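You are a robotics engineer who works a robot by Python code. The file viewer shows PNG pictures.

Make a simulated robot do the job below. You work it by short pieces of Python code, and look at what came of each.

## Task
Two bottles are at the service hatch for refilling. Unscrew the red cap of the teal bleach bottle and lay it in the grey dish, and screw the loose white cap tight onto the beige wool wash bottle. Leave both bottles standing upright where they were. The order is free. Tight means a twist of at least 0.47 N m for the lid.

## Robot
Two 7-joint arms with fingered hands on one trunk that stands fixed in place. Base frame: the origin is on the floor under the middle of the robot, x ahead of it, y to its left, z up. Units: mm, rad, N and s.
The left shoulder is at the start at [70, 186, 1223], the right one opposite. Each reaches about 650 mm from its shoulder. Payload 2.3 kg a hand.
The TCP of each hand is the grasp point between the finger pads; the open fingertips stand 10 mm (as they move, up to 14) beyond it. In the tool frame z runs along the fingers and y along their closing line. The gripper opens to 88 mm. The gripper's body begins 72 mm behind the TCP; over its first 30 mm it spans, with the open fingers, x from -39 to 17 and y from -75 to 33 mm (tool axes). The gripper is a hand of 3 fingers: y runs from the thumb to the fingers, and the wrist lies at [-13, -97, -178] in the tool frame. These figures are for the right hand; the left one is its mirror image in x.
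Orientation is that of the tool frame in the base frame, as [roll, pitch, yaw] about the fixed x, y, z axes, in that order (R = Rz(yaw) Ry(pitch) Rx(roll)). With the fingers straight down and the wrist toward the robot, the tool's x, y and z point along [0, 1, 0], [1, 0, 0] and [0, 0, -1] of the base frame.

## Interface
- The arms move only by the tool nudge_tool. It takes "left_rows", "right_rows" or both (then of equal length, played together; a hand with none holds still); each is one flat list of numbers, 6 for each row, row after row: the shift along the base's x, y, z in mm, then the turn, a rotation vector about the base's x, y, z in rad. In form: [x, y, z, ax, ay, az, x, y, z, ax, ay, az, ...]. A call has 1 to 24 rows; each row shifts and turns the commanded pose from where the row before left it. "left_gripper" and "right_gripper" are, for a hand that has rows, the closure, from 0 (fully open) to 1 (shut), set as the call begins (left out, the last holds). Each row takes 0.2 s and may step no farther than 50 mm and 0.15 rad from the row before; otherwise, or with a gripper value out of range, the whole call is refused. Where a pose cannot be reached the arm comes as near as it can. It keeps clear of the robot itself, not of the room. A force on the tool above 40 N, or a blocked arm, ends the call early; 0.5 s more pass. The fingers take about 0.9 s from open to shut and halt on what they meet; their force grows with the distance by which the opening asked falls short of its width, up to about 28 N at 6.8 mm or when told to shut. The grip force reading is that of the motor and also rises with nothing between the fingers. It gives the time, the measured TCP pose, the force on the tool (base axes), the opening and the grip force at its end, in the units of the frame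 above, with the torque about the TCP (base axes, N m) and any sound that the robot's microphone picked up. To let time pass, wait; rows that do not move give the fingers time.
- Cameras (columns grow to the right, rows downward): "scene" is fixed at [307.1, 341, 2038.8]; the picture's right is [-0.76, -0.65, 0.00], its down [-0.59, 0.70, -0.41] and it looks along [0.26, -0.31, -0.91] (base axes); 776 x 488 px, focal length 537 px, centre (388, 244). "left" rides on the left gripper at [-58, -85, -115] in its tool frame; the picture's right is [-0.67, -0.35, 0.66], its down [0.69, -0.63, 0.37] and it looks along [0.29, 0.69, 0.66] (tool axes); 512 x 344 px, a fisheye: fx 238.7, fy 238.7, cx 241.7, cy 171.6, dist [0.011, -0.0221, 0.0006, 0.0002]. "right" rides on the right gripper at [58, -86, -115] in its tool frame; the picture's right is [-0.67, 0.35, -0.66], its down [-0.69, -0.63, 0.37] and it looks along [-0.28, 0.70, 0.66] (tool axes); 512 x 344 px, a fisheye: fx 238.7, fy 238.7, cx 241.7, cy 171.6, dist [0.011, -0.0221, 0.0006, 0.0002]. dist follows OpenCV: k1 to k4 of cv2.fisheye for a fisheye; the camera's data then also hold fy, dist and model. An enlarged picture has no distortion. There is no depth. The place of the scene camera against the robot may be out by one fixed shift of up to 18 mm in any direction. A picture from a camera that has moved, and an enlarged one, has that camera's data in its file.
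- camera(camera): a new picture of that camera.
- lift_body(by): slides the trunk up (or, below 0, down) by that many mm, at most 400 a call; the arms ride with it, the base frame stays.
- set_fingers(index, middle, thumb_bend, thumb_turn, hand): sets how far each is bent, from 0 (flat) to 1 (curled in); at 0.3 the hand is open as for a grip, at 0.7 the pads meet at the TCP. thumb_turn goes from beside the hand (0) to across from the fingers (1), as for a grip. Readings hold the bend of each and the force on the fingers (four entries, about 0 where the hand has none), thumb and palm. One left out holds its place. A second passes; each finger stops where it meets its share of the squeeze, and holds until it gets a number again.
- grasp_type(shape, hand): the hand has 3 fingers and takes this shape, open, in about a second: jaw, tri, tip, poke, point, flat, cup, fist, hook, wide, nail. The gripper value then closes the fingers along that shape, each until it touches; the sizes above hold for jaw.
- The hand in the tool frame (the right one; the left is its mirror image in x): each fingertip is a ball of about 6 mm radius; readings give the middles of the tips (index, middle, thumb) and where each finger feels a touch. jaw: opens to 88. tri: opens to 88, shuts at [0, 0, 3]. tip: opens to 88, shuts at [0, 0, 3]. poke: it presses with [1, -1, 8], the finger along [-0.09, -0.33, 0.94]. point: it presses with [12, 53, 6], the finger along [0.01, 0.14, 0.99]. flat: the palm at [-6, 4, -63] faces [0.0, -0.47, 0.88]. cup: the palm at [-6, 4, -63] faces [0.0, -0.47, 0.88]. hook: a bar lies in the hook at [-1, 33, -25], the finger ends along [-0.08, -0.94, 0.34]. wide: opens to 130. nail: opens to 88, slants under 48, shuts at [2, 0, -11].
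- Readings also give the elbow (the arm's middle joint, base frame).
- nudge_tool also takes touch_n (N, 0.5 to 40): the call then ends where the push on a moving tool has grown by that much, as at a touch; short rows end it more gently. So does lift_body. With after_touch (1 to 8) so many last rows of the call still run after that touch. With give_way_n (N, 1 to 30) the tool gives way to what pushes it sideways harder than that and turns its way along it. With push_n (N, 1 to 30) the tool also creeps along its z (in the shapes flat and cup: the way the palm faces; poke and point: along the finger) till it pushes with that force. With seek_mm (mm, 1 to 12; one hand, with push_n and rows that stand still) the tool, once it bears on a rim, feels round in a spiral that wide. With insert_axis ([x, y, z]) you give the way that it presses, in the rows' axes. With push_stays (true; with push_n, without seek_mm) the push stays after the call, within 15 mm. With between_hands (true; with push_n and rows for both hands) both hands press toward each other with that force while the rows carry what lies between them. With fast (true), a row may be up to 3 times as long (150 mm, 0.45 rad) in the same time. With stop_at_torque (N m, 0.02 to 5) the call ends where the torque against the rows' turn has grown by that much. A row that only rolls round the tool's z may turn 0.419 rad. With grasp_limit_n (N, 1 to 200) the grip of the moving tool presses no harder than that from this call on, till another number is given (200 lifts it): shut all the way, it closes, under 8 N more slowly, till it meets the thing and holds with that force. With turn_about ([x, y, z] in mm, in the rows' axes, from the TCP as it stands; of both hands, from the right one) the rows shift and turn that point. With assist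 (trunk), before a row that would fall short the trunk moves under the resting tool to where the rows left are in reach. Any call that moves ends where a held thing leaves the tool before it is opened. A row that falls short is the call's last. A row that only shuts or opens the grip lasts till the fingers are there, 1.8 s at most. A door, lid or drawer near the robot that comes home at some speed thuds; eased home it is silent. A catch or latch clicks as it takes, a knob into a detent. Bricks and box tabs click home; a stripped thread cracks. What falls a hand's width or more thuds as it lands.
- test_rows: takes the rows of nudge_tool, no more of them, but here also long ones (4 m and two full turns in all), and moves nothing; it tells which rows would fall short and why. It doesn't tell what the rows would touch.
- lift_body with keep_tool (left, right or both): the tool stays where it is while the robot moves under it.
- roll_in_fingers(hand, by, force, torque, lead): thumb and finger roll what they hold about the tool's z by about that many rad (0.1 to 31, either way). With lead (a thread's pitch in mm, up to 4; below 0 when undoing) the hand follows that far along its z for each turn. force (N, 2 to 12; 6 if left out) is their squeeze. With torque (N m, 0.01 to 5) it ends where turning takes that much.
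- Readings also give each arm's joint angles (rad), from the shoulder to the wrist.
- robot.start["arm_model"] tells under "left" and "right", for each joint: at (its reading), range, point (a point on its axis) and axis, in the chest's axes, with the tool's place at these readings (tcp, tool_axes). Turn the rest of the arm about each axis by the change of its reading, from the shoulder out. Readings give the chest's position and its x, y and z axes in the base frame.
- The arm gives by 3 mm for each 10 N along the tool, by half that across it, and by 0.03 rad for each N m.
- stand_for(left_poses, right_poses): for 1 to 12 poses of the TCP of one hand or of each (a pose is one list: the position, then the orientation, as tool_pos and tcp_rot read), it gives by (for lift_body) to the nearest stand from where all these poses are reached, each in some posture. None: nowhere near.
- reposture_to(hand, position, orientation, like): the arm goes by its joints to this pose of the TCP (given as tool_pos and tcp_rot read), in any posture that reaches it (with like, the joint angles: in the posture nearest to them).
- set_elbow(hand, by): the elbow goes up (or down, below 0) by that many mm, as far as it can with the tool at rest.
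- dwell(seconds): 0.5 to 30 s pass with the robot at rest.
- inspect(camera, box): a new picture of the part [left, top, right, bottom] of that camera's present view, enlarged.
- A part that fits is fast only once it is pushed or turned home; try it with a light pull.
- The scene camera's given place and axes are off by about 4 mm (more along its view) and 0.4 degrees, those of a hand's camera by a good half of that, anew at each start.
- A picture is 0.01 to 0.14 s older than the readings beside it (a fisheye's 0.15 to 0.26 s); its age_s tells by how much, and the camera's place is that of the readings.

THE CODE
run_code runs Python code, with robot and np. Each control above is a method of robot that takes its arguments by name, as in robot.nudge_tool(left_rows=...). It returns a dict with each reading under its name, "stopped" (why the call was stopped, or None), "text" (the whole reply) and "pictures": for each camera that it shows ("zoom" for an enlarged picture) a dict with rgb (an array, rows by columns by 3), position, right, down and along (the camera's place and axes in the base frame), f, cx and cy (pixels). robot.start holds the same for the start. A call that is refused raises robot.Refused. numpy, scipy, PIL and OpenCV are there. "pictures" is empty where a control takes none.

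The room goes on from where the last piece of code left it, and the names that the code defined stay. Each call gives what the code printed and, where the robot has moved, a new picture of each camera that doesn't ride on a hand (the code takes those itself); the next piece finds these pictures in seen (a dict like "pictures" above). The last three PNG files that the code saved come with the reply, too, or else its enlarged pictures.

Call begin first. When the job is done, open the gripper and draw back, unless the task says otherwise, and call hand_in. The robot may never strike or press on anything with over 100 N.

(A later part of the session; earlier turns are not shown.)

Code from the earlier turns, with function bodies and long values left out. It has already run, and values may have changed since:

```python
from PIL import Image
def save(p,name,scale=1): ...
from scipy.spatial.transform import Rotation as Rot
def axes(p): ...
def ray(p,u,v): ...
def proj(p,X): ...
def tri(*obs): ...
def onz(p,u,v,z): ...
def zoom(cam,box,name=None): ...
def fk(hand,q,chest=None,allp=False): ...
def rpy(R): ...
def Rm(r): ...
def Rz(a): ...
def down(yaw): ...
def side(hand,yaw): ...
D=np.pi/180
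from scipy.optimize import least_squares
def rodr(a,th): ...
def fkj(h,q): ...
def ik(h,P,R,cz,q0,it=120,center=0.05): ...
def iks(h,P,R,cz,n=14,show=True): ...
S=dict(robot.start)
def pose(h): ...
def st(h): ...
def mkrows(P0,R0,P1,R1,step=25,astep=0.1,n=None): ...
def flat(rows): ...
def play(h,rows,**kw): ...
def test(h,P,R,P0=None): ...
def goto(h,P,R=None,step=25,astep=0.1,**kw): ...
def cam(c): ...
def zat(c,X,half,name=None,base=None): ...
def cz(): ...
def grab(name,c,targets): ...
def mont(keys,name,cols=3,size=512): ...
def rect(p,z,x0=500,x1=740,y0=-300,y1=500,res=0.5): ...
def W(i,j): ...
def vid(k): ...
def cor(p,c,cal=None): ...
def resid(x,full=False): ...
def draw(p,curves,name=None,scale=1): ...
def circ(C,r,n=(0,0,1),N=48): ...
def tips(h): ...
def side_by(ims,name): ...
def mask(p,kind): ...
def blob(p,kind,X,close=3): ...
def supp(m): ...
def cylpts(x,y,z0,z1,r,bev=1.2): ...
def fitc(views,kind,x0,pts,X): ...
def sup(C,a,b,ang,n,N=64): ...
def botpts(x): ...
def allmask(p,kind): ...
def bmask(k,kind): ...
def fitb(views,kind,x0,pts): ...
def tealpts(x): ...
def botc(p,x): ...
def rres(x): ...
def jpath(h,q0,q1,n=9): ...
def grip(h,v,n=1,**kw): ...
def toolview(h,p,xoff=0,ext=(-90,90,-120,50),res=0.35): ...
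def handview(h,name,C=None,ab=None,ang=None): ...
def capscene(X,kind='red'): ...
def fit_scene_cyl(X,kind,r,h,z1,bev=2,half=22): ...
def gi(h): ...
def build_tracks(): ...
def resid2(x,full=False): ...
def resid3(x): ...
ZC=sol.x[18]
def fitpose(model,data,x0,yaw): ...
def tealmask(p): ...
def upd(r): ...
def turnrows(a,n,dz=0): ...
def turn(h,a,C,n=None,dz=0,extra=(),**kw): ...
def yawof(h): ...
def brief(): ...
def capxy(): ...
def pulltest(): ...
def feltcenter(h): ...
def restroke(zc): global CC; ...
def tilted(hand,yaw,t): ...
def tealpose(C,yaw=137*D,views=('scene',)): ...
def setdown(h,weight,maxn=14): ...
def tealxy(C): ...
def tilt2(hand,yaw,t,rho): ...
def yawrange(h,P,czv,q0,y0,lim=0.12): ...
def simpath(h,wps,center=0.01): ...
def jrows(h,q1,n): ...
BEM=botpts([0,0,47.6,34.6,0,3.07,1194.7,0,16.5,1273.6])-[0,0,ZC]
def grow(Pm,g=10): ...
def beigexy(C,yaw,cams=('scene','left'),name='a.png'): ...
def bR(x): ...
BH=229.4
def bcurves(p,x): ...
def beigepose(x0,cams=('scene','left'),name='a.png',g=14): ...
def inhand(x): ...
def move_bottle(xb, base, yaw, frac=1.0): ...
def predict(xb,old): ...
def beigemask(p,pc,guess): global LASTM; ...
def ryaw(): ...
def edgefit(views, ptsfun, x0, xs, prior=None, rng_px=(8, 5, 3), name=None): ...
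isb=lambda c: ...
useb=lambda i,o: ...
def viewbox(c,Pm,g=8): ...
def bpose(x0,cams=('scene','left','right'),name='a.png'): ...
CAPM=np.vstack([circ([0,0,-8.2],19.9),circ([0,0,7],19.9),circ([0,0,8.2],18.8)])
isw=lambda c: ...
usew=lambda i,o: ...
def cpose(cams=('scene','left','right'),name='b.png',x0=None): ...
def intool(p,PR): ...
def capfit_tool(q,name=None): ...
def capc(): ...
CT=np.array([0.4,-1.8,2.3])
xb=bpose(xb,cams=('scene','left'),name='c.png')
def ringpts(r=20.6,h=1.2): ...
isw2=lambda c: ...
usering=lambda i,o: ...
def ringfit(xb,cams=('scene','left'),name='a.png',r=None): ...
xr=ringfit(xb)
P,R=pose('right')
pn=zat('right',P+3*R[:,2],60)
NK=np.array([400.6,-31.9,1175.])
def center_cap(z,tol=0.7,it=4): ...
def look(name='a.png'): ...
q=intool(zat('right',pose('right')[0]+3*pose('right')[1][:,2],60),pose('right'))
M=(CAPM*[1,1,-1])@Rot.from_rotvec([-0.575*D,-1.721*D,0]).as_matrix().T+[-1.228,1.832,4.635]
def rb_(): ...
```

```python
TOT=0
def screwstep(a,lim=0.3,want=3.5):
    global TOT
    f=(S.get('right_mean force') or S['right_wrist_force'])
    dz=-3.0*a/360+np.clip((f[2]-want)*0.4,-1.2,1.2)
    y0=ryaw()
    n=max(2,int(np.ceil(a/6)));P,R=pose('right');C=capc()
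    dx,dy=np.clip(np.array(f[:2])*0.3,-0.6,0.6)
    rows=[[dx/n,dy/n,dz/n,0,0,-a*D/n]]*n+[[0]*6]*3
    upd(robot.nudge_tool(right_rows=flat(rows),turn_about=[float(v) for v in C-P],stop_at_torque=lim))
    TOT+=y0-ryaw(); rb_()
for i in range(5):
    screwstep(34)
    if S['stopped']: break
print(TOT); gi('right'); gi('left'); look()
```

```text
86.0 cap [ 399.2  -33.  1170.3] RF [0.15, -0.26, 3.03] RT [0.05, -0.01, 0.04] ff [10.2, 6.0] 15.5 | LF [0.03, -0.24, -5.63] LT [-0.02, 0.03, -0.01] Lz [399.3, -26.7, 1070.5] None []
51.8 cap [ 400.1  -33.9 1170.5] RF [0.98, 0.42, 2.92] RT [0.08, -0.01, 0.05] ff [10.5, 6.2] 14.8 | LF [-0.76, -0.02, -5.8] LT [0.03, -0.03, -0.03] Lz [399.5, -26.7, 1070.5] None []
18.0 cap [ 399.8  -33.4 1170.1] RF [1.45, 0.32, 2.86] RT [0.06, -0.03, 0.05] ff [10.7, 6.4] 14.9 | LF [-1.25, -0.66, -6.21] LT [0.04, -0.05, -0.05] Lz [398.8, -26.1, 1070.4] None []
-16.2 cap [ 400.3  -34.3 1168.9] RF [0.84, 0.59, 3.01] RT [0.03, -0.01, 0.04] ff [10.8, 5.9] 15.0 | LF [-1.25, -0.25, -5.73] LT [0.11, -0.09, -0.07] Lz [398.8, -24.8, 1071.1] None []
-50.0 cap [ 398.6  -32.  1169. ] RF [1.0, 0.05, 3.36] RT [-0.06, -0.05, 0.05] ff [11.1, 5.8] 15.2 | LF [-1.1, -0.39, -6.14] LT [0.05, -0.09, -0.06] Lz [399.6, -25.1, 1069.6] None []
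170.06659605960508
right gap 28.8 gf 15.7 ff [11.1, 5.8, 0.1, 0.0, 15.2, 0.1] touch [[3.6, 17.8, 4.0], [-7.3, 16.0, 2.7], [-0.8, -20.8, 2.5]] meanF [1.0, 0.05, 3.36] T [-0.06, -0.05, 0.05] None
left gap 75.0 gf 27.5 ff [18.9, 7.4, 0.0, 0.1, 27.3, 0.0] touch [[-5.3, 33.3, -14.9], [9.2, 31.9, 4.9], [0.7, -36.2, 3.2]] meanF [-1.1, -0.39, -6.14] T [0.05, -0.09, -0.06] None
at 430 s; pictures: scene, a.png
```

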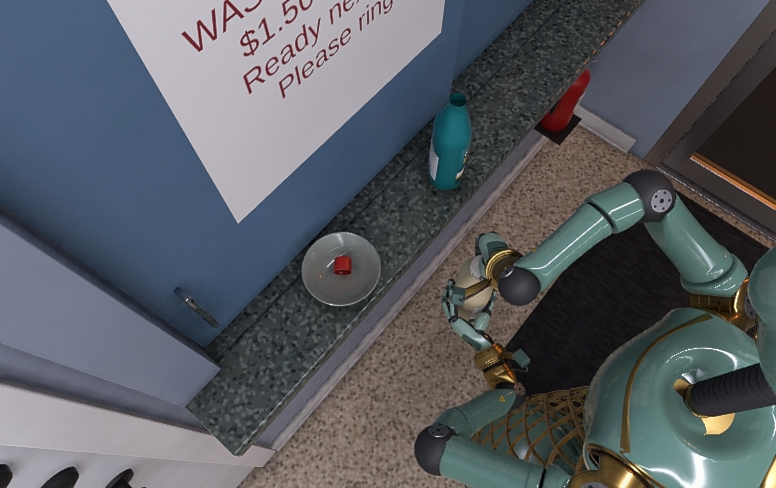

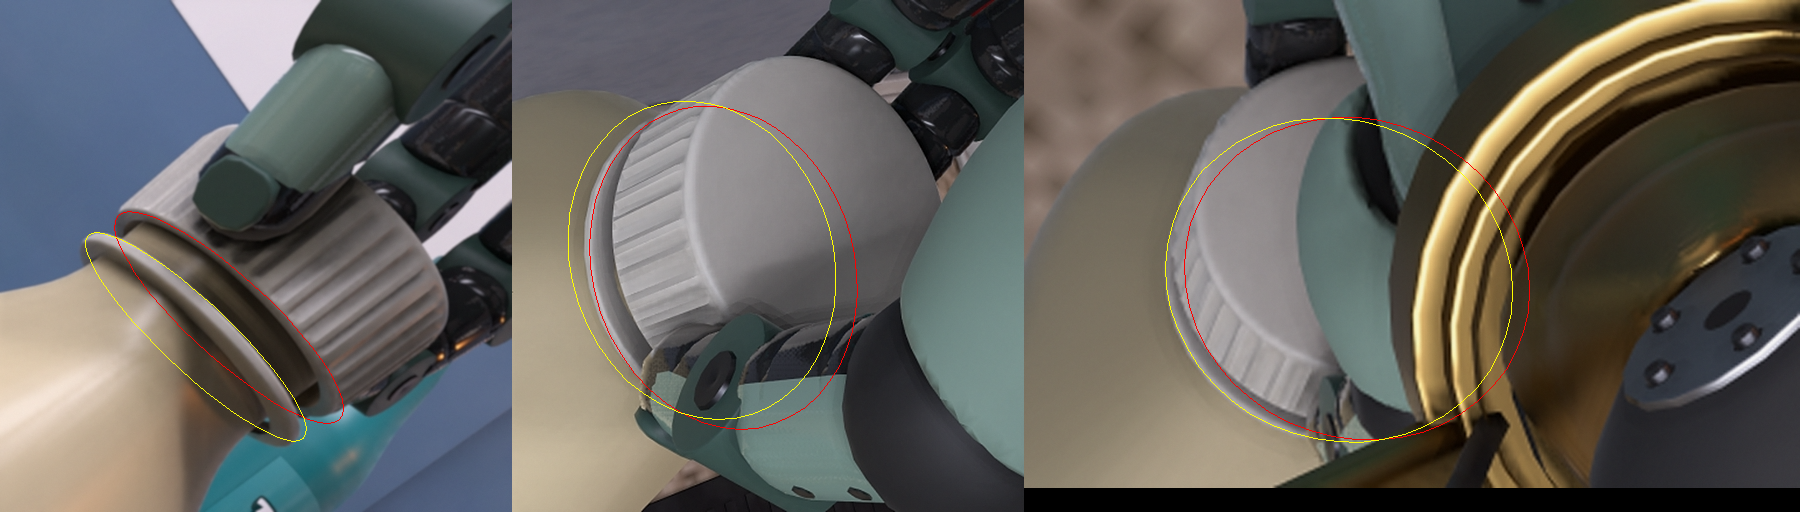

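```python
play('right',[[0,0,1.5,0,0,0]]*3+[[0]*6]*3); rb_()
eng=S['right_mean force'][2]<-1.5
print('engaged',eng)
def regrip(force=16,y1=120):
    global CT,NK,xb
    c=capc()
    grip('right',0.28,n=2); gi('right')
    a=y1-ryaw()
    turn('right',a/2*D,c,n=14); turn('right',a/2*D,c,n=14,extra=[[0]*6]); st('right')
    return c
if eng:
    play('right',[[0,0,-2,0,0,0]]+[[0]*6]*3); rb_()
    c=regrip()
    xb=bpose(xb,cams=('scene','left'),name='c.png'); inhand(xb)
    xr=ringfit(xb,r=20.15,name='b.png'); print(c,capc())
    look()
```

```text
-49.9 cap [ 400.8  -32.  1171. ] RF [2.02, 0.82, -1.53] RT [0.01, -0.03, 0.0] ff [12.9, 6.3] 16.4 | LF [-1.66, -1.07, -1.22] LT [0.12, -0.13, -0.09] Lz [398.0, -24.2, 1071.4] None []
engaged True
-50.4 cap [ 400.9  -31.7 1170.3] RF [1.32, 0.7, -0.39] RT [0.0, -0.01, -0.01] ff [11.8, 6.2] 16.3 | LF [-1.2, -0.81, -2.73] LT [0.09, -0.15, 0.0] Lz [398.8, -24.2, 1071.3] None []
right gap 63.8 gf 0.0 ff [0.0, 0.0, 0.0, 0.1, 0.1, 0.0] touch None meanF [0.22, 0.08, 0.1] T [0.03, 0.03, 0.0] None
right P [ 400.3  -30.5 1174. ] z [-0.003 -0.006 -1.   ] y [-0.504  0.864 -0.004] F [0.1, 0.9, 0.6] T [0.02, -0.01, -0.02] gap 63.8 gf 0.1 ff [0.0, 0.0, 0.0, 0.0, 0.0, 0.0] q [1.756, 0.325, 1.637, 1.098, -0.855, -1.571, -1.248] stop None
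base [400.626 -29.703 943.374] tilt [1.32  0.564] yaw 112.7 neck [ 402.884  -34.987 1172.702] [(7, 0.24), (50, 0.19)]
axis at grip (tool) [ 0.    -0.093  6.835] dir [-0.997 -0.027  0.066] base x 127.3
ring [ 402.858  -34.727 1154.885   20.15 ] model ring [ 402.697  -34.549 1153.708] [(31, 0.07), (67, 0.04)]
[ 400.869  -31.667 1170.29 ] [ 400.857  -32.269 1171.709]
at 443 s; pictures: scene, c.png, b.png, a.png
```

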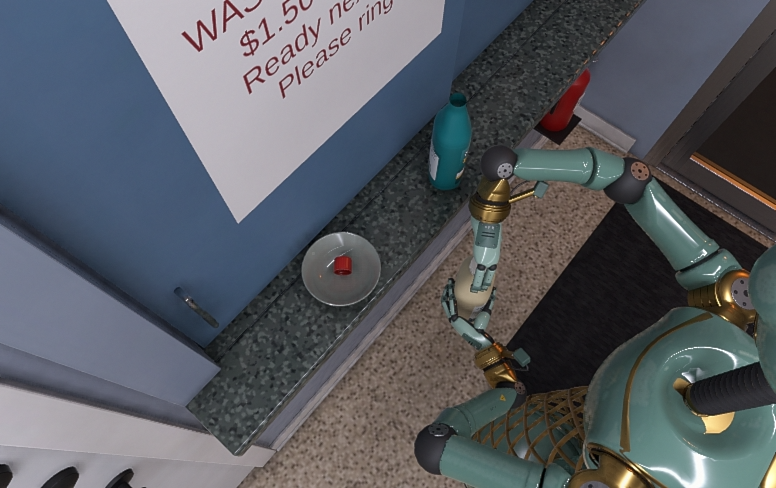

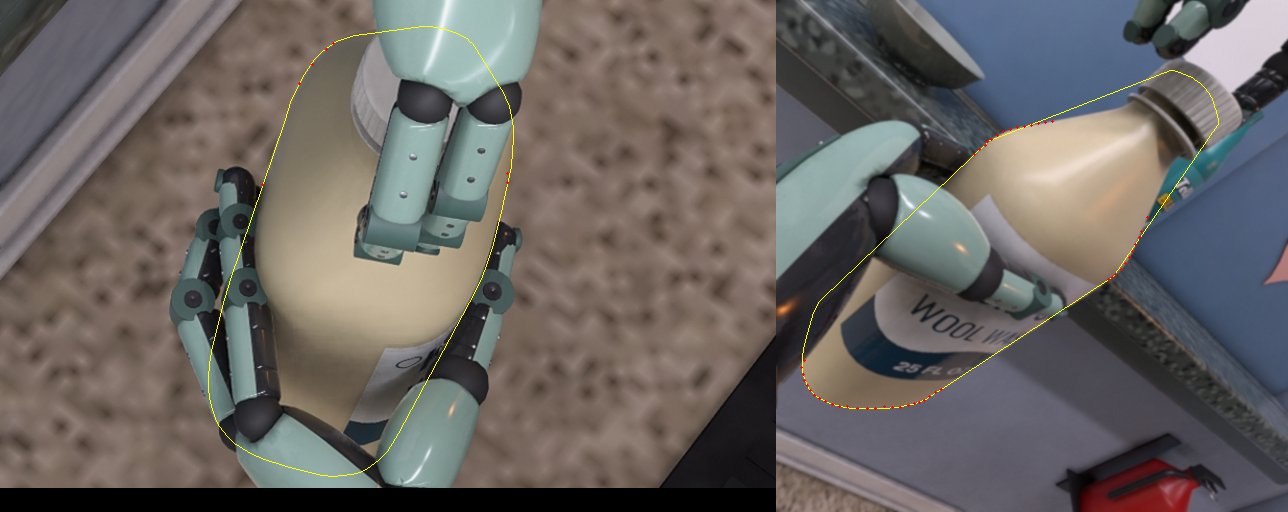

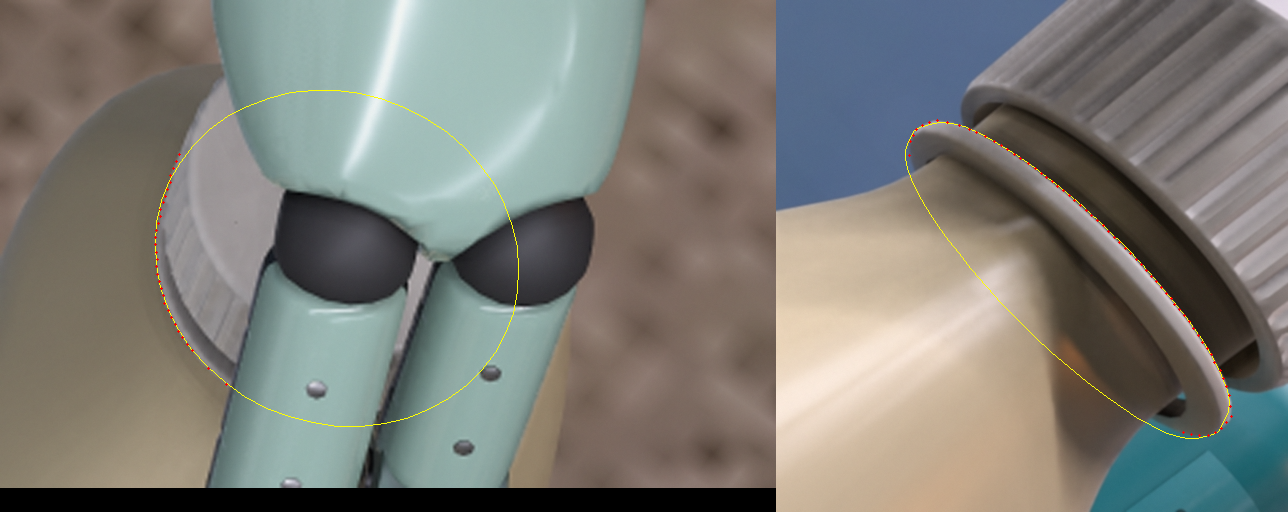

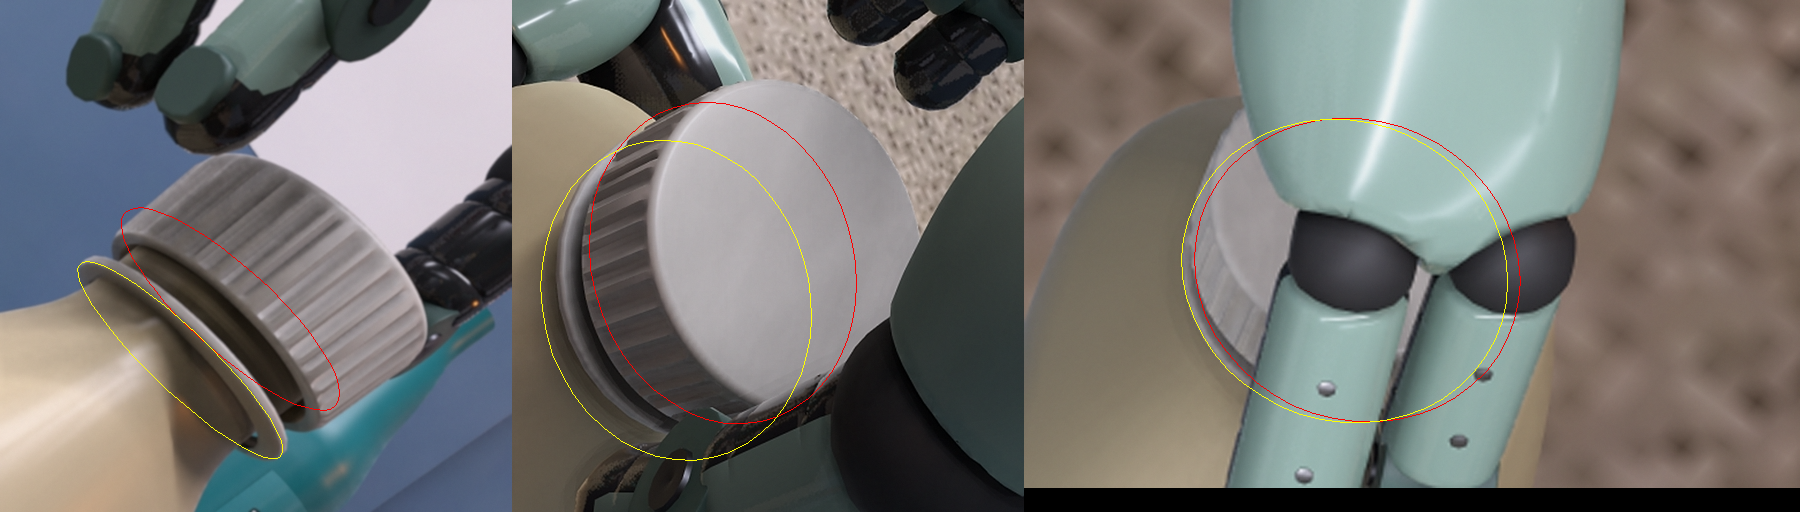

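```python
NK=np.r_[xr[:2]+bR(xb)[:2,2]*13.5,1173]
CT=np.array([0.4,-1.3,2.6])
center_cap(xr[2]+13.3)
grip('right',1.0,n=2,grasp_limit_n=5); gi('right')
grip('right',1.0,n=3,grasp_limit_n=200); gi('right'); rb_()
t=np.array(S['right_touch']); 
def circ_center(t,r=19.6):
    return least_squares(lambda c:np.linalg.norm(t[:,:2]-c,axis=1)-r,[0,0]).x
print(circ_center(t)); CT[:2]=0.5*(CT[:2]+circ_center(t))
for i in range(6):
    screwstep(28,lim=0.25,want=2.0)
    if S['stopped'] or S['right_ft_torque'][2]>0.2: break
print(TOT); gi('right'); gi('left'); look()
```

```text
cap centre [ 403.293  -33.808 1167.99 ] [-0.006  0.006 -1.   ]
right gap 33.4 gf 4.7 ff [3.0, 1.7, 0.0, 0.0, 4.6, 0.0] touch [[3.3, 18.0, 2.3], [-8.2, 16.3, 3.2], [1.3, -21.6, 1.8]] meanF [-0.03, 0.1, -0.01] T [0.01, 0.05, 0.02] None
right gap 26.2 gf 28.5 ff [18.2, 9.2, 0.0, 0.0, 27.7, 0.1] touch [[4.0, 18.1, 2.1], [-8.9, 16.6, 3.5], [0.2, -20.1, 2.2]] meanF [0.09, 0.04, 0.13] T [-0.03, -0.02, 0.03] None
120.3 cap [ 403.3  -34.  1167.8] RF [0.09, 0.04, 0.13] RT [-0.03, -0.02, 0.03] ff [18.2, 9.2] 27.7 | LF [-0.08, 0.01, -2.29] LT [-0.04, -0.01, -0.01] Lz [398.6, -26.6, 1070.8] None []
[-0.189 -0.824]
92.3 cap [ 402.8  -33.8 1166.7] RF [0.15, -0.27, 0.09] RT [0.02, 0.02, 0.03] ff [18.1, 9.5] 27.8 | LF [-0.15, 0.23, -2.74] LT [0.04, -0.02, -0.06] Lz [399.3, -25.9, 1070.3] None []
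64.2 cap [ 402.7  -33.8 1165.6] RF [0.36, -0.33, 1.07] RT [-0.01, 0.03, 0.04] ff [18.1, 9.6] 28.1 | LF [-0.38, 0.0, -3.8] LT [0.02, -0.01, -0.06] Lz [399.1, -26.0, 1070.0] None []
36.4 cap [ 402.5  -33.4 1165.1] RF [-0.31, 0.04, 2.44] RT [0.0, 0.02, 0.19] ff [18.0, 10.0] 28.4 | LF [0.22, 0.05, -5.31] LT [-0.01, 0.01, -0.2] Lz [398.8, -26.1, 1070.1] None []
20.9 cap [ 402.1  -33.5 1165.7] RF None RT [-0.01, -0.02, 0.38] ff [19.4, 10.8] 26.6 | LF None LT [-0.02, 0.02, -0.38] Lz [398.0, -27.4, 1071.4] stopped in row 4 (right hand): the torque grew by the amount asked; the commanded pose is now the measured one ['stopped in row 4 (right hand): the torque grew by the amount asked; the commanded pose is now the measured one']
269.5440023157252
right gap 23.6 gf 28.6 ff [19.4, 10.8, 0.0, 0.0, 26.6, 0.0] touch [[5.1, 17.7, 2.9], [-7.9, 17.8, 4.0], [-3.1, -19.1, 2.7]] meanF None T [-0.01, -0.02, 0.38] stopped in row 4 (right hand): the torque grew by the amount asked; the commanded pose is now the measured one
left gap 75.1 gf 27.9 ff [15.6, 8.9, 0.1, 0.0, 24.9, 0.0] touch [[-5.6, 33.5, -14.2], [9.8, 32.9, 4.5], [0.2, -36.2, 3.2]] meanF None T [-0.02, 0.02, -0.38] stopped in row 4 (right hand): the torque grew by the amount asked; the commanded pose is now the measured one
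at 456 s; pictures: scene, a.png
```

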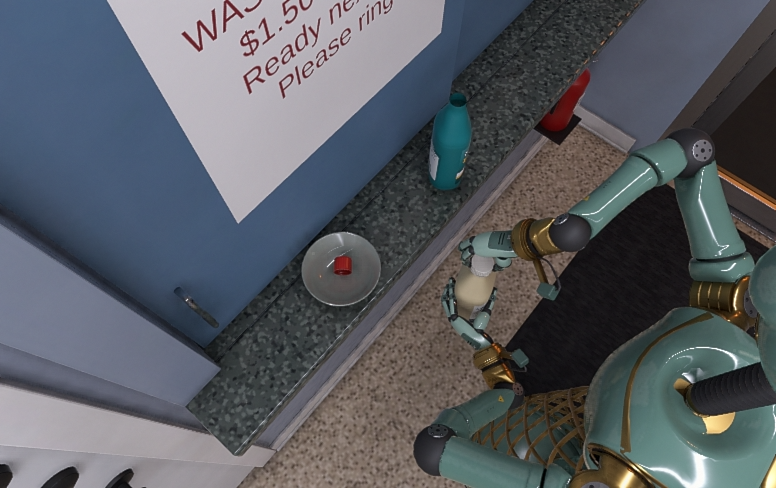

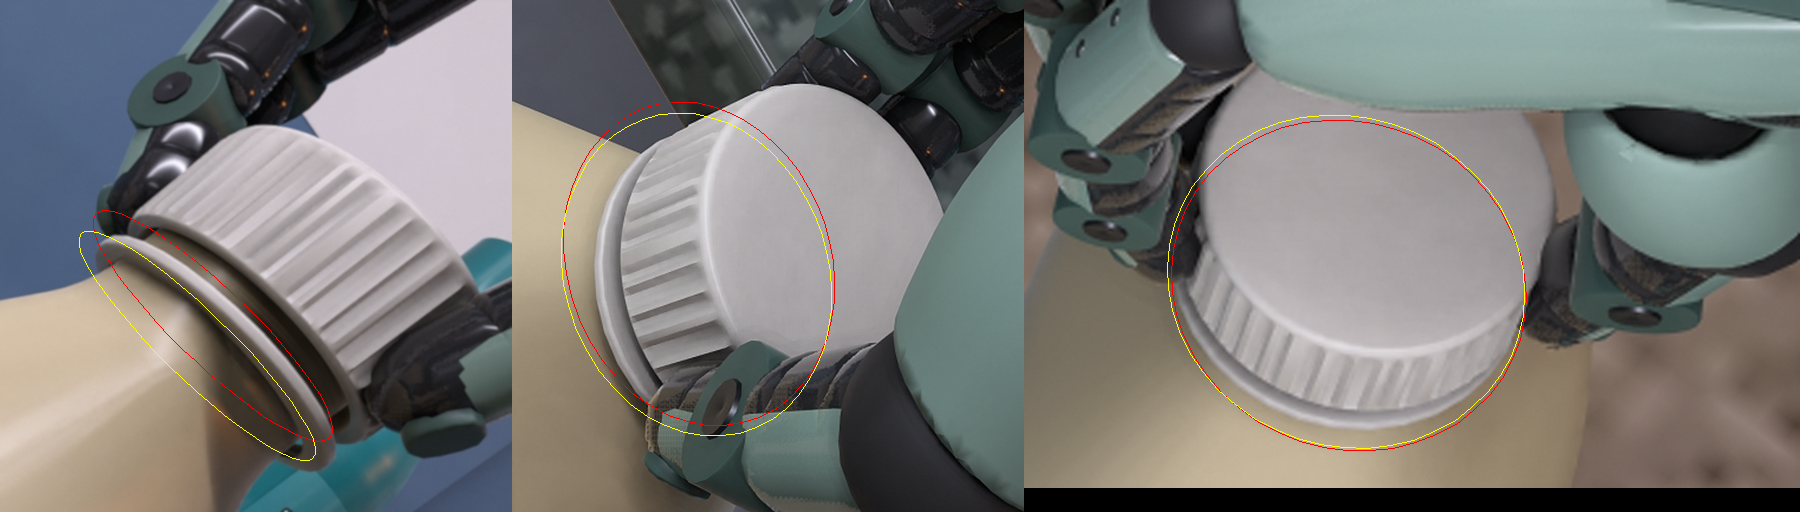

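```python
def meantorque(n=5):
    T=[]
    for i in range(n):
        upd(robot.dwell(seconds=0.5)); T.append([S['right_ft_torque'][2],S['left_ft_torque'][2]])
    return np.mean(T,0)
for i in range(9):
    P,R=pose('right');y0=ryaw()
    upd(robot.nudge_tool(right_rows=flat([[0,0,0,0,0,-1.5*D]]*2+[[0]*6]*3),turn_about=[float(v) for v in capc()-P])); TOT+=y0-ryaw()
    rb_(); print('   ',S.get('right_touch'),S['right_fingertips'])
    if (S['right_ft_torque'][2]-S['left_ft_torque'][2])/2>0.61 or S['stopped']: break
print(TOT,meantorque(4)); gi('right'); gi('left'); look()
```

```text
18.3 cap [ 402.3  -33.  1165.8] RF [-0.26, -0.19, 1.05] RT [0.0, 0.03, 0.55] ff [18.3, 10.7] 25.4 | LF [0.19, 0.14, -4.13] LT [0.0, -0.03, -0.52] Lz [398.0, -27.2, 1071.6] None []
    [[4.8, 17.1, 3.6], [-8.8, 17.6, 3.3], [1.7, -20.0, 1.8]] [[6.0, 18.9, 3.0], [-9.6, 21.2, 4.4], [1.1, -23.1, 1.8]]
15.7 cap [ 400.9  -35.3 1166.3] RF [0.05, 0.13, 1.28] RT [0.0, 0.0, 0.58] ff [18.0, 11.2] 25.9 | LF [0.26, -0.47, -3.8] LT [0.06, -0.01, -0.59] Lz [397.7, -27.6, 1071.6] None []
    [[4.8, 17.8, 3.1], [-8.9, 18.0, 3.5], [0.9, -19.5, 1.7]] [[6.0, 18.9, 3.0], [-9.6, 21.2, 4.4], [1.1, -23.1, 1.8]]
12.4 cap [ 401.6  -33.8 1165.7] RF [0.37, 0.46, 0.07] RT [0.02, 0.0, 0.66] ff [18.4, 11.9] 27.2 | LF [-0.68, -0.53, -2.74] LT [0.04, -0.03, -0.64] Lz [398.2, -27.2, 1071.1] None []
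    [[4.9, 16.9, 4.1], [-8.9, 17.6, 4.0], [0.0, -19.9, 2.0]] [[6.0, 18.9, 3.0], [-9.6, 21.2, 4.4], [0.5, -23.6, 2.1]]
278.0254159732445 [ 0.65 -0.67]
right gap 23.5 gf 27.6 ff [18.6, 12.0, 0.1, 0.0, 27.0, 0.0] touch [[4.8, 16.8, 3.3], [-8.0, 18.9, 4.1], [0.2, -20.0, 2.4]] meanF [0.41, 0.91, 0.18] T [0.03, 0.0, 0.66] None
left gap 75.1 gf 28.4 ff [14.7, 8.9, 0.0, 0.0, 26.2, 0.1] touch [[-5.9, 34.4, -14.1], [10.5, 33.1, 4.3], [1.1, -36.2, 3.6]] meanF [-0.33, -0.47, -3.2] T [0.06, -0.02, -0.67] None
at 462 s; pictures: scene, a.png
```

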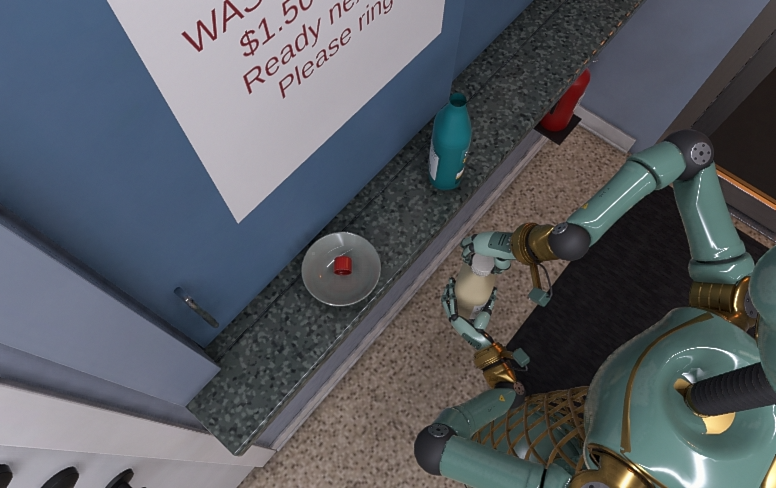

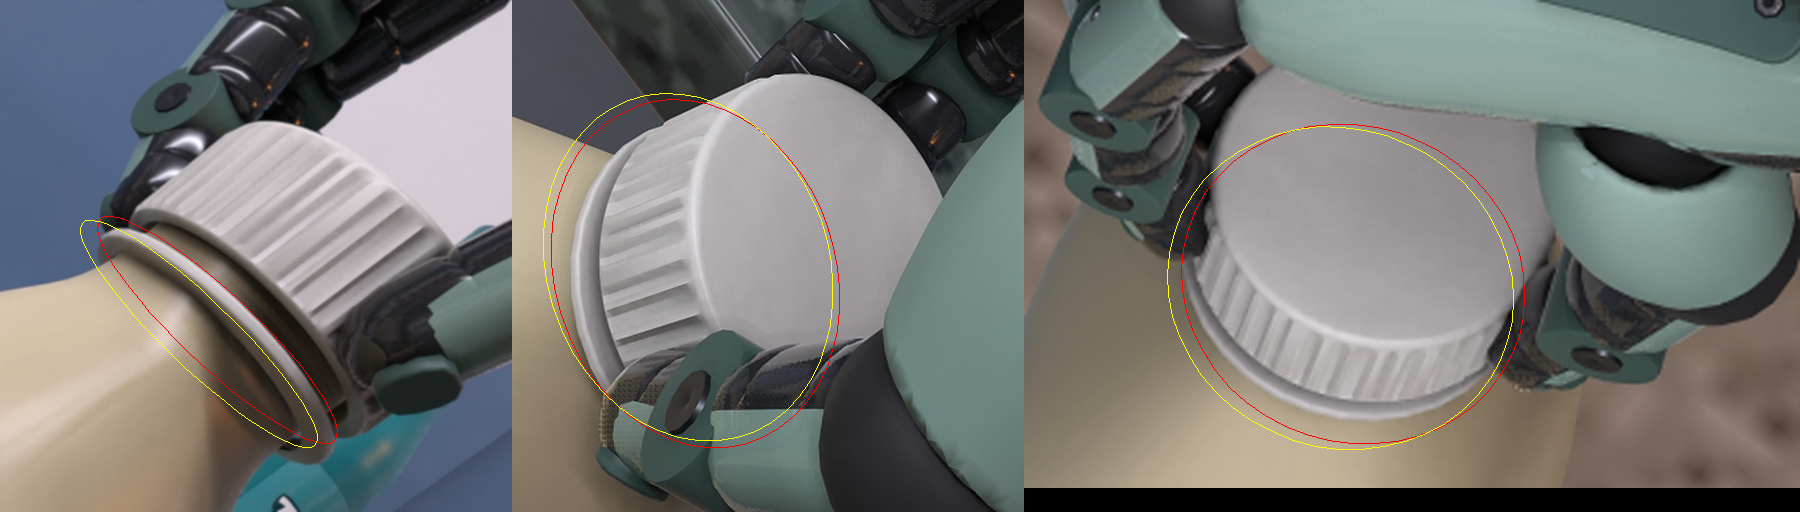

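```python
P,R=pose('right')
upd(robot.nudge_tool(right_rows=flat([[0,0,0,0,0,1.5*D]]*3+[[0]*6]*3),turn_about=[float(v) for v in capc()-P])); rb_()
grip('right',0.25,n=3); gi('right'); gi('left')
play('right',[[0,0,8,0,0,0]]*6); 
goto('right',[400,-170,1240],down(15*D),step=20); st('right'); gi('left')
ims=[Image.fromarray(viewbox(c,np.vstack([circ([402,-35,1177],21),circ([402,-35,1150],21)]),10)['rgb']) for c in('left','right','scene')]
side_by(ims,'a.png')
BEM_OPEN=BEM.copy()
BEM=np.vstack([BEM_OPEN[:195],circ([0,0,BH-13],19.9),circ([0,0,BH+1.5],19.6)])
useb0=useb; useb=lambda i,o: useb0(i,o) or usew(i,o)
xb=bpose(xb,cams=('scene','left','right'),name='b.png'); inhand(xb); old=pose('left')
```

```text
16.6 cap [ 402.4  -34.9 1165. ] RF [0.67, 1.14, 0.13] RT [0.02, -0.01, 0.5] ff [19.2, 10.1] 25.5 | LF [-0.85, -1.74, -2.21] LT [0.1, -0.04, -0.55] Lz [398.3, -27.7, 1071.3] None []
right gap 65.1 gf 0.1 ff [0.0, 0.1, 0.1, 0.0, 0.1, 0.0] touch None meanF [0.11, 0.37, 0.06] T [0.0, 0.03, 0.0] None
left gap 75.4 gf 27.9 ff [15.7, 10.1, 0.0, 0.0, 25.4, 0.1] touch [[-6.3, 33.9, -14.9], [10.0, 33.1, 5.0], [0.9, -36.0, 3.4]] meanF [-0.29, -0.47, -2.92] T [0.03, -0.02, 0.02] None
right err [-0.4 -1.2  0.8] 0.006
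right P [ 399.6 -171.2 1240.8] z [ 0.004  0.002 -1.   ] y [0.965 0.262 0.005] F [0.8, 0.1, 0.4] T [0.01, -0.02, -0.01] gap 65.1 gf 0.1 ff [0.0, 0.0, 0.0, 0.0, 0.0, 0.0] q [2.349, 1.004, 1.319, 1.995, -1.463, -1.288, 0.745] stop None
left gap 74.4 gf 28.2 ff [16.2, 9.8, 0.0, 0.0, 25.8, 0.0] touch [[-5.0, 34.2, -15.5], [9.9, 32.7, 4.9], [1.1, -35.3, 2.6]] meanF None T [-0.01, -0.02, -0.01] None
base [398.306 -30.378 945.24 ] tilt [1.914 1.596] yaw 109.2 neck [ 404.693  -38.038 1174.423] [(49, 0.36), (72, 0.57), (69, 0.73)]
axis at grip (tool) [0.    0.329 7.215] dir [-0.996 -0.016  0.087] base x 126.7
at 469 s; pictures: scene, a.png, b.png
```

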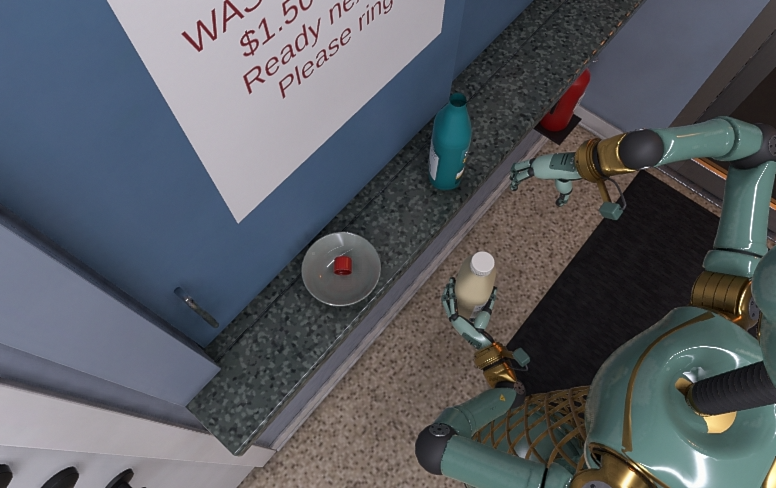

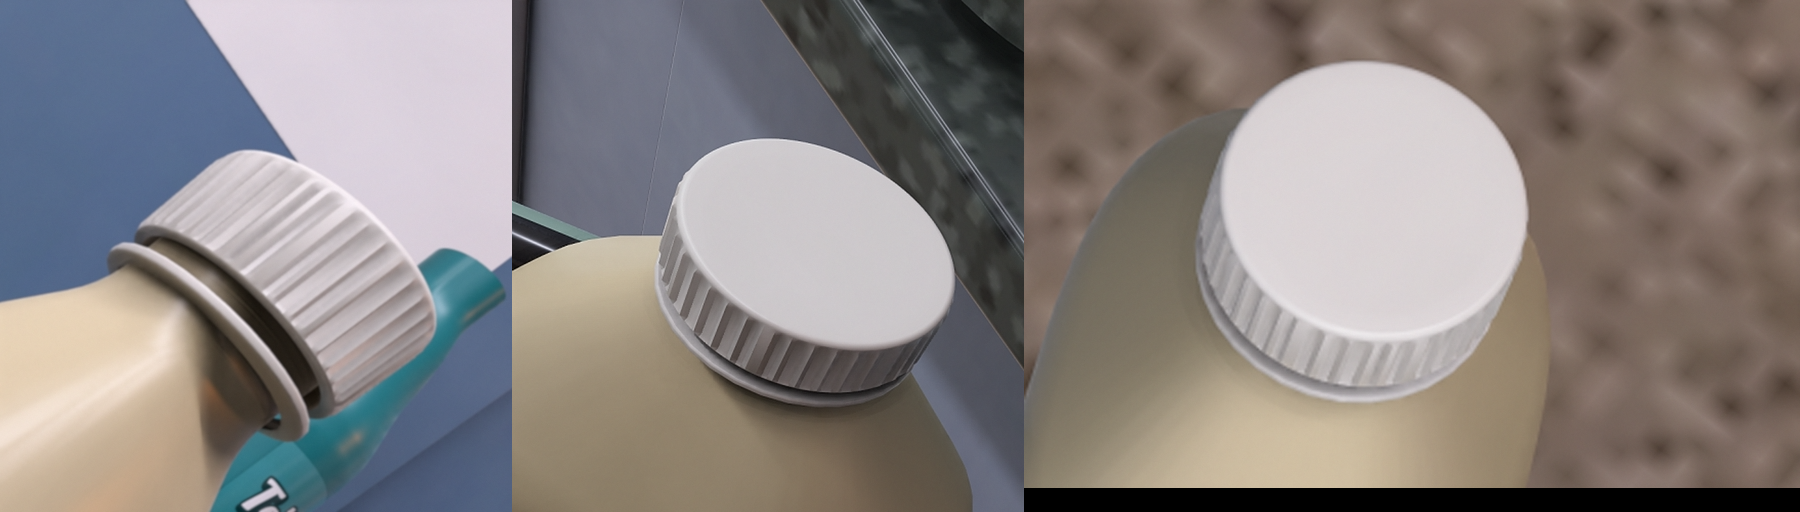

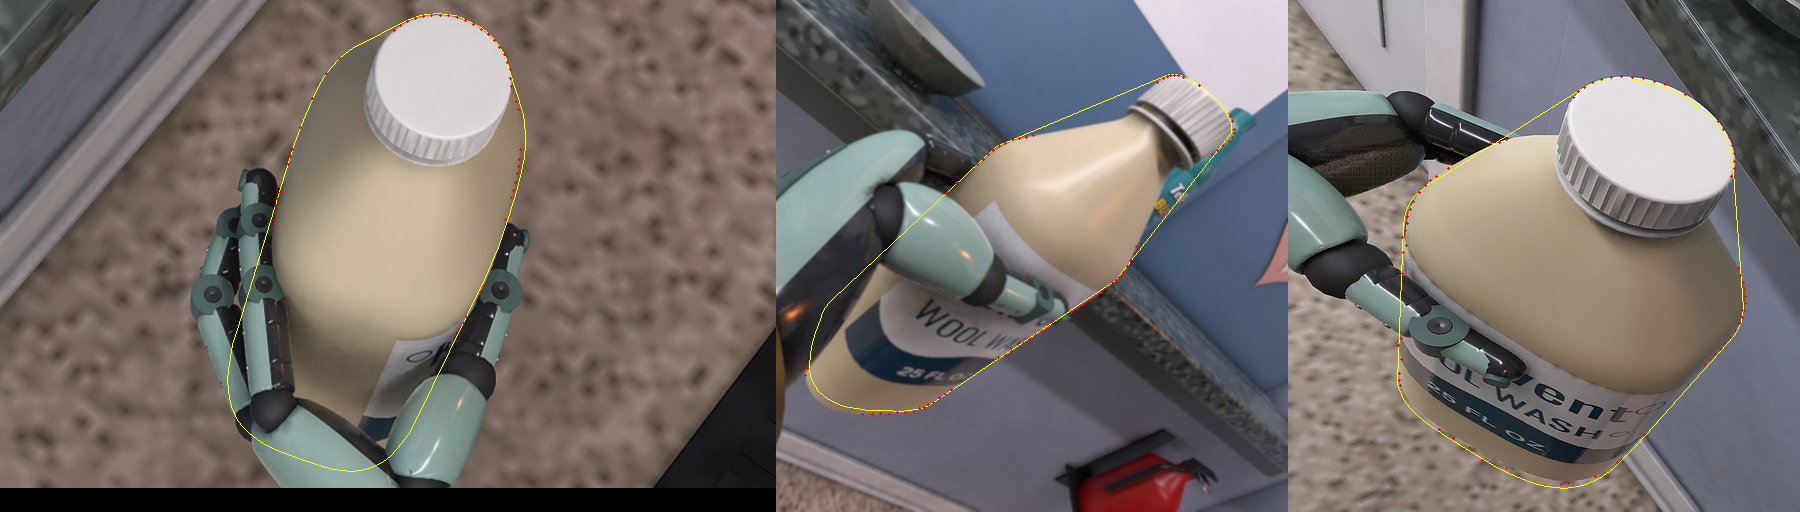

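```python
Pa,Ra=move_bottle(xb,[490,222,1082],111*D,0.8)
Pc,Rc=move_bottle(xb,[600,277,1075],111*D,0.8)
print(test('left',[430,120,1150],Ra))
goto('left',[430,120,1150],Ra,step=10); st('left')
goto('left',Pa,Ra,step=10); st('left'); gi('left')
print(test('left',Pc,Rc))
```

```text
every row is in reach
left fingertips at the last pose, as now bent (base frame): [[469.0, 139.0, 1153.0], [465.0, 135.0, 1139.0], [399.0, 100.0, 1149.0]]
left err [ 1.4  3.5 -2.3] 0.005
left P [ 431.4  123.5 1147.7] z [ 0.494 -0.866  0.075] y [ 0.869  0.494 -0.016] F [0.5, -0.7, -1.8] T [-0.01, -0.02, -0.05] gap 74.4 gf 27.8 ff [16.2, 9.7, 0.1, 0.1, 25.5, 0.0] q [1.674, 1.051, 0.658, 2.218, 2.129, -1.114, -2.292] stop None
left err [-0.1 -1.9  1.5] 0.003
left P [ 486.8  225.4 1210.1] z [ 0.492 -0.867  0.079] y [ 0.87   0.493 -0.016] F [-0.6, 0.3, -3.2] T [0.06, -0.03, -0.04] gap 74.4 gf 27.8 ff [16.0, 9.6, 0.0, 0.1, 25.2, 0.1] q [2.03, 1.346, 0.663, 1.915, 1.765, -0.539, -1.742] stop None
left gap 74.4 gf 27.8 ff [16.0, 9.6, 0.0, 0.1, 25.2, 0.1] touch [[-5.5, 34.2, -14.8], [10.9, 33.3, 4.7], [1.3, -34.8, 4.8]] meanF None T [0.06, -0.03, -0.04] None
every row is in reach
left fingertips at the last pose, as now bent (base frame): [[636.0, 298.0, 1205.0], [631.0, 295.0, 1191.0], [565.0, 260.0, 1202.0]]
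at 477 s; pictures: scene
```

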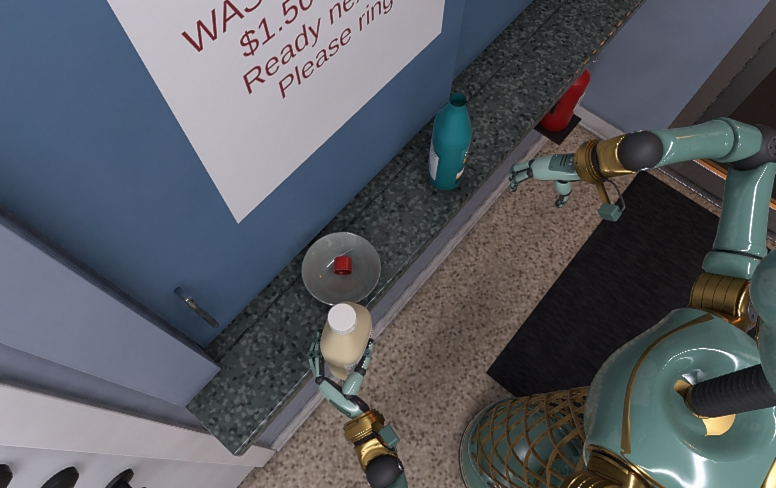

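```python
goto('left',Pc+[0,0,22],Rc,step=10); st('left')
upd(robot.lift_body(by=-35)); st('left'); print(S['chest position'])
xb=bpose(predict(xb,old),cams=('scene','left'),name='b.png'); inhand(xb); old=pose('left')
P3,R3=move_bottle(xb,[600,277,ZC+6],111*D,1.0)
goto('left',P3,R3,step=3,astep=0.02)
for i in range(10):
    play('left',[[0,0,-1.5,0,0,0]]+[[0]*6]*3); print(S['left_tool_pos'],S['left_mean force'],S['left_ft_torque'])
    if S['left_mean force'][2]>-0.5: break
xb=bpose(predict(xb,old),cams=('scene','left'),name='a.png'); st('left')
```

```text
left err [ 1.2  0.2 -1.8] 0.005
left P [ 598.1  282.5 1221.8] z [ 0.49  -0.867  0.084] y [ 0.871  0.491 -0.018] F [-0.1, -0.5, -2.9] T [-0.01, -0.01, 0.01] gap 74.4 gf 28.4 ff [15.6, 10.0, 0.0, 0.0, 25.5, 0.0] q [1.789, 0.857, 0.674, 0.974, 1.342, -0.735, -0.812] stop None
left P [ 597.3  282.8 1187.7] z [ 0.489 -0.869  0.083] y [ 0.872  0.489 -0.019] F [-0.5, -0.6, -3.2] T [0.05, 0.01, 0.01] gap 74.4 gf 28.1 ff [15.9, 9.1, 0.0, 0.0, 24.8, 0.0] q [1.799, 0.855, 0.654, 0.979, 1.356, -0.74, -0.813] stop None
[7.0, 0.5, 1236.6]
base [ 599.076  277.67  1061.972] tilt [0.916 1.126] yaw 112.6 neck [ 603.583  274.004 1291.298] [(95, 0.25), (55, 0.32)]
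axis at grip (tool) [0.    0.206 8.35 ] dir [-0.994 -0.009  0.106] base x 125.7
left err [ 2.7 -1.9 -0.7] 0.002
[596.9, 283.8, 1174.1] [0.31, 0.14, -2.29] [0.0, 0.04, 0.0]
[598.1, 283.9, 1173.4] [-0.05, 0.07, -2.71] [0.03, 0.01, -0.02]
[598.3, 284.3, 1173.1] [0.15, 0.41, -1.68] [0.04, 0.03, -0.02]
[596.3, 283.6, 1171.5] [0.82, 1.29, 1.86] [0.06, -0.01, -0.03]
base [ 600.018  277.583 1045.863] tilt [ 0.319 -0.26 ] yaw 111.0 neck [ 598.979  276.306 1275.257] [(87, 0.22), (51, 0.21)]
left P [ 596.3  283.6 1171.5] z [ 0.462 -0.881  0.106] y [ 0.886  0.464 -0.007] F [1.1, 0.7, 2.4] T [0.06, -0.01, -0.03] gap 74.4 gf 28.5 ff [16.2, 10.1, 0.0, 0.0, 24.1, 0.0] q [1.677, 0.806, 0.672, 0.846, 1.36, -0.848, -0.768] stop None
at 487 s; pictures: scene, b.png, a.png
```

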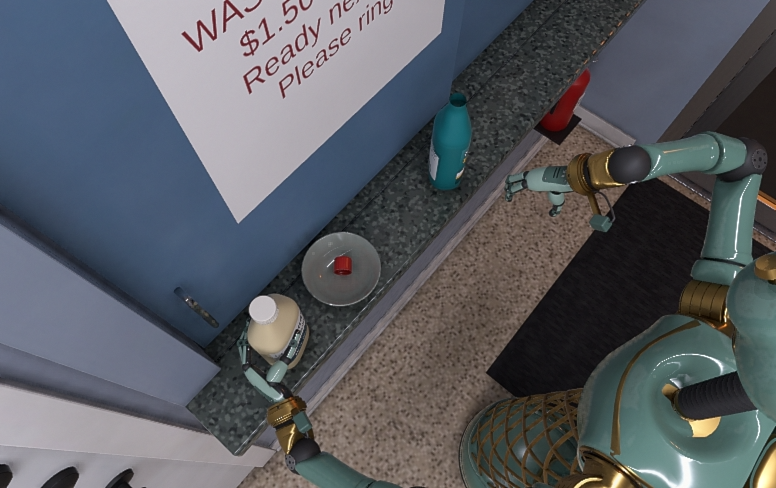

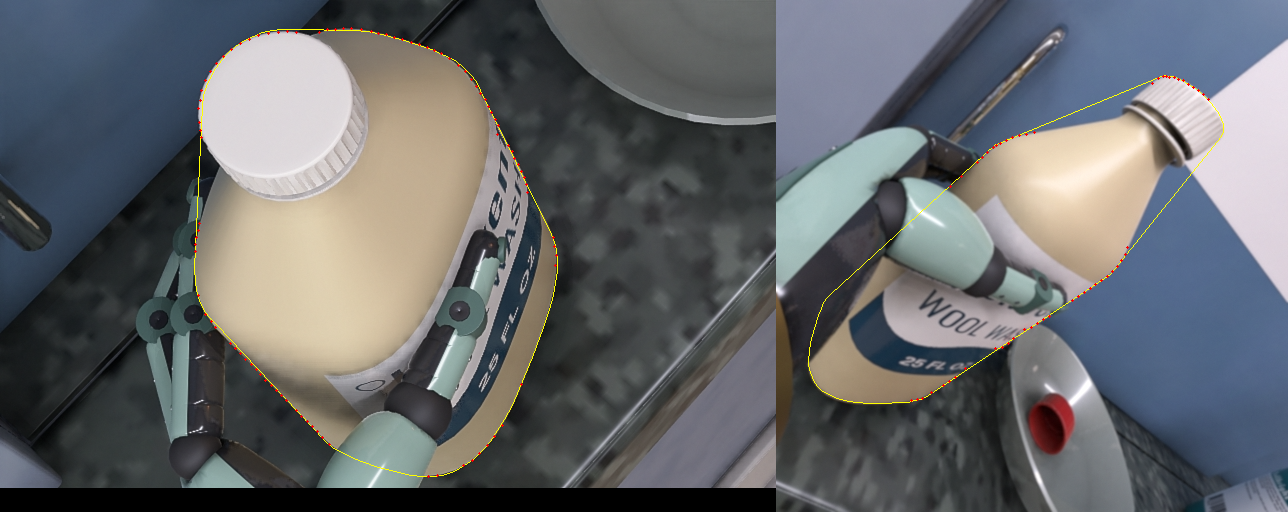

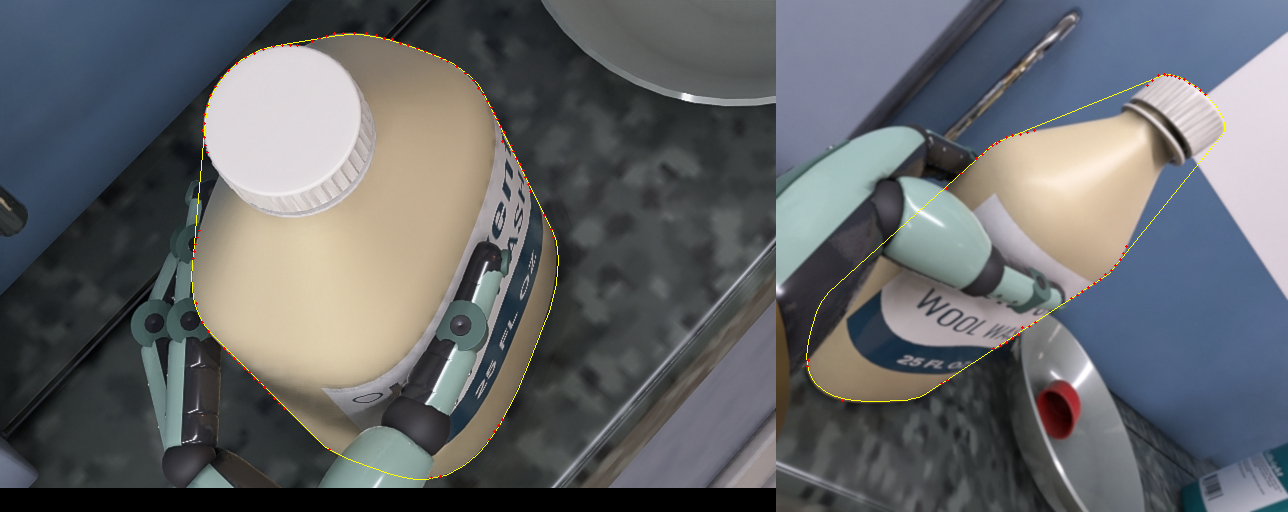

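```python
grip('left',1.0,n=3,grasp_limit_n=4); grip('left',0.3,n=2); gi('left'); grip('left',0.15,n=2)
BB=np.array([600,277.5,1171.])
Rb=side('left',-60*D); goto('left',BB-62*Rb[:,2],Rb,step=8); grip('left',0.0,n=2); st('left')
upd(robot.set_elbow(hand='left',by=-110)); st('left'); print(S['left_elbow'])
b6=beigexy([600,277.5],111*D,cams=('scene',))
```

```text
left gap 89.4 gf 0.0 ff [0.0, 0.0, 0.0, 0.1, 0.0, 0.0] touch None meanF [0.09, 0.21, 0.75] T [0.01, -0.01, 0.01] None
left err [-1.3 -0.1  1.6] 0.004
left P [ 567.8  330.9 1172.6] z [ 0.501 -0.866 -0.004] y [ 0.866  0.501 -0.001] F [0.2, 0.0, 0.3] T [0.01, 0.01, 0.02] gap 129.3 gf 0.2 ff [0.0, 0.0, 0.0, 0.0, 0.0, 0.0] q [1.836, 0.963, 0.552, 0.953, 1.211, -0.82, -0.738] stop None
left P [ 568.   330.8 1172.5] z [ 0.501 -0.865 -0.003] y [ 0.865  0.501 -0.006] F [-0.1, -0.4, -0.2] T [0.02, 0.03, 0.01] gap 129.3 gf 0.1 ff [0.0, 0.0, 0.0, 0.1, 0.0, 0.0] q [0.913, 1.009, 2.431, 0.953, -0.473, -0.609, 0.049] stop None
[188.2, 373.4, 1165.6]
beige [599.254 277.077] 110.21880177850322 [0.44]
at 495 s; pictures: scene, a.png
```

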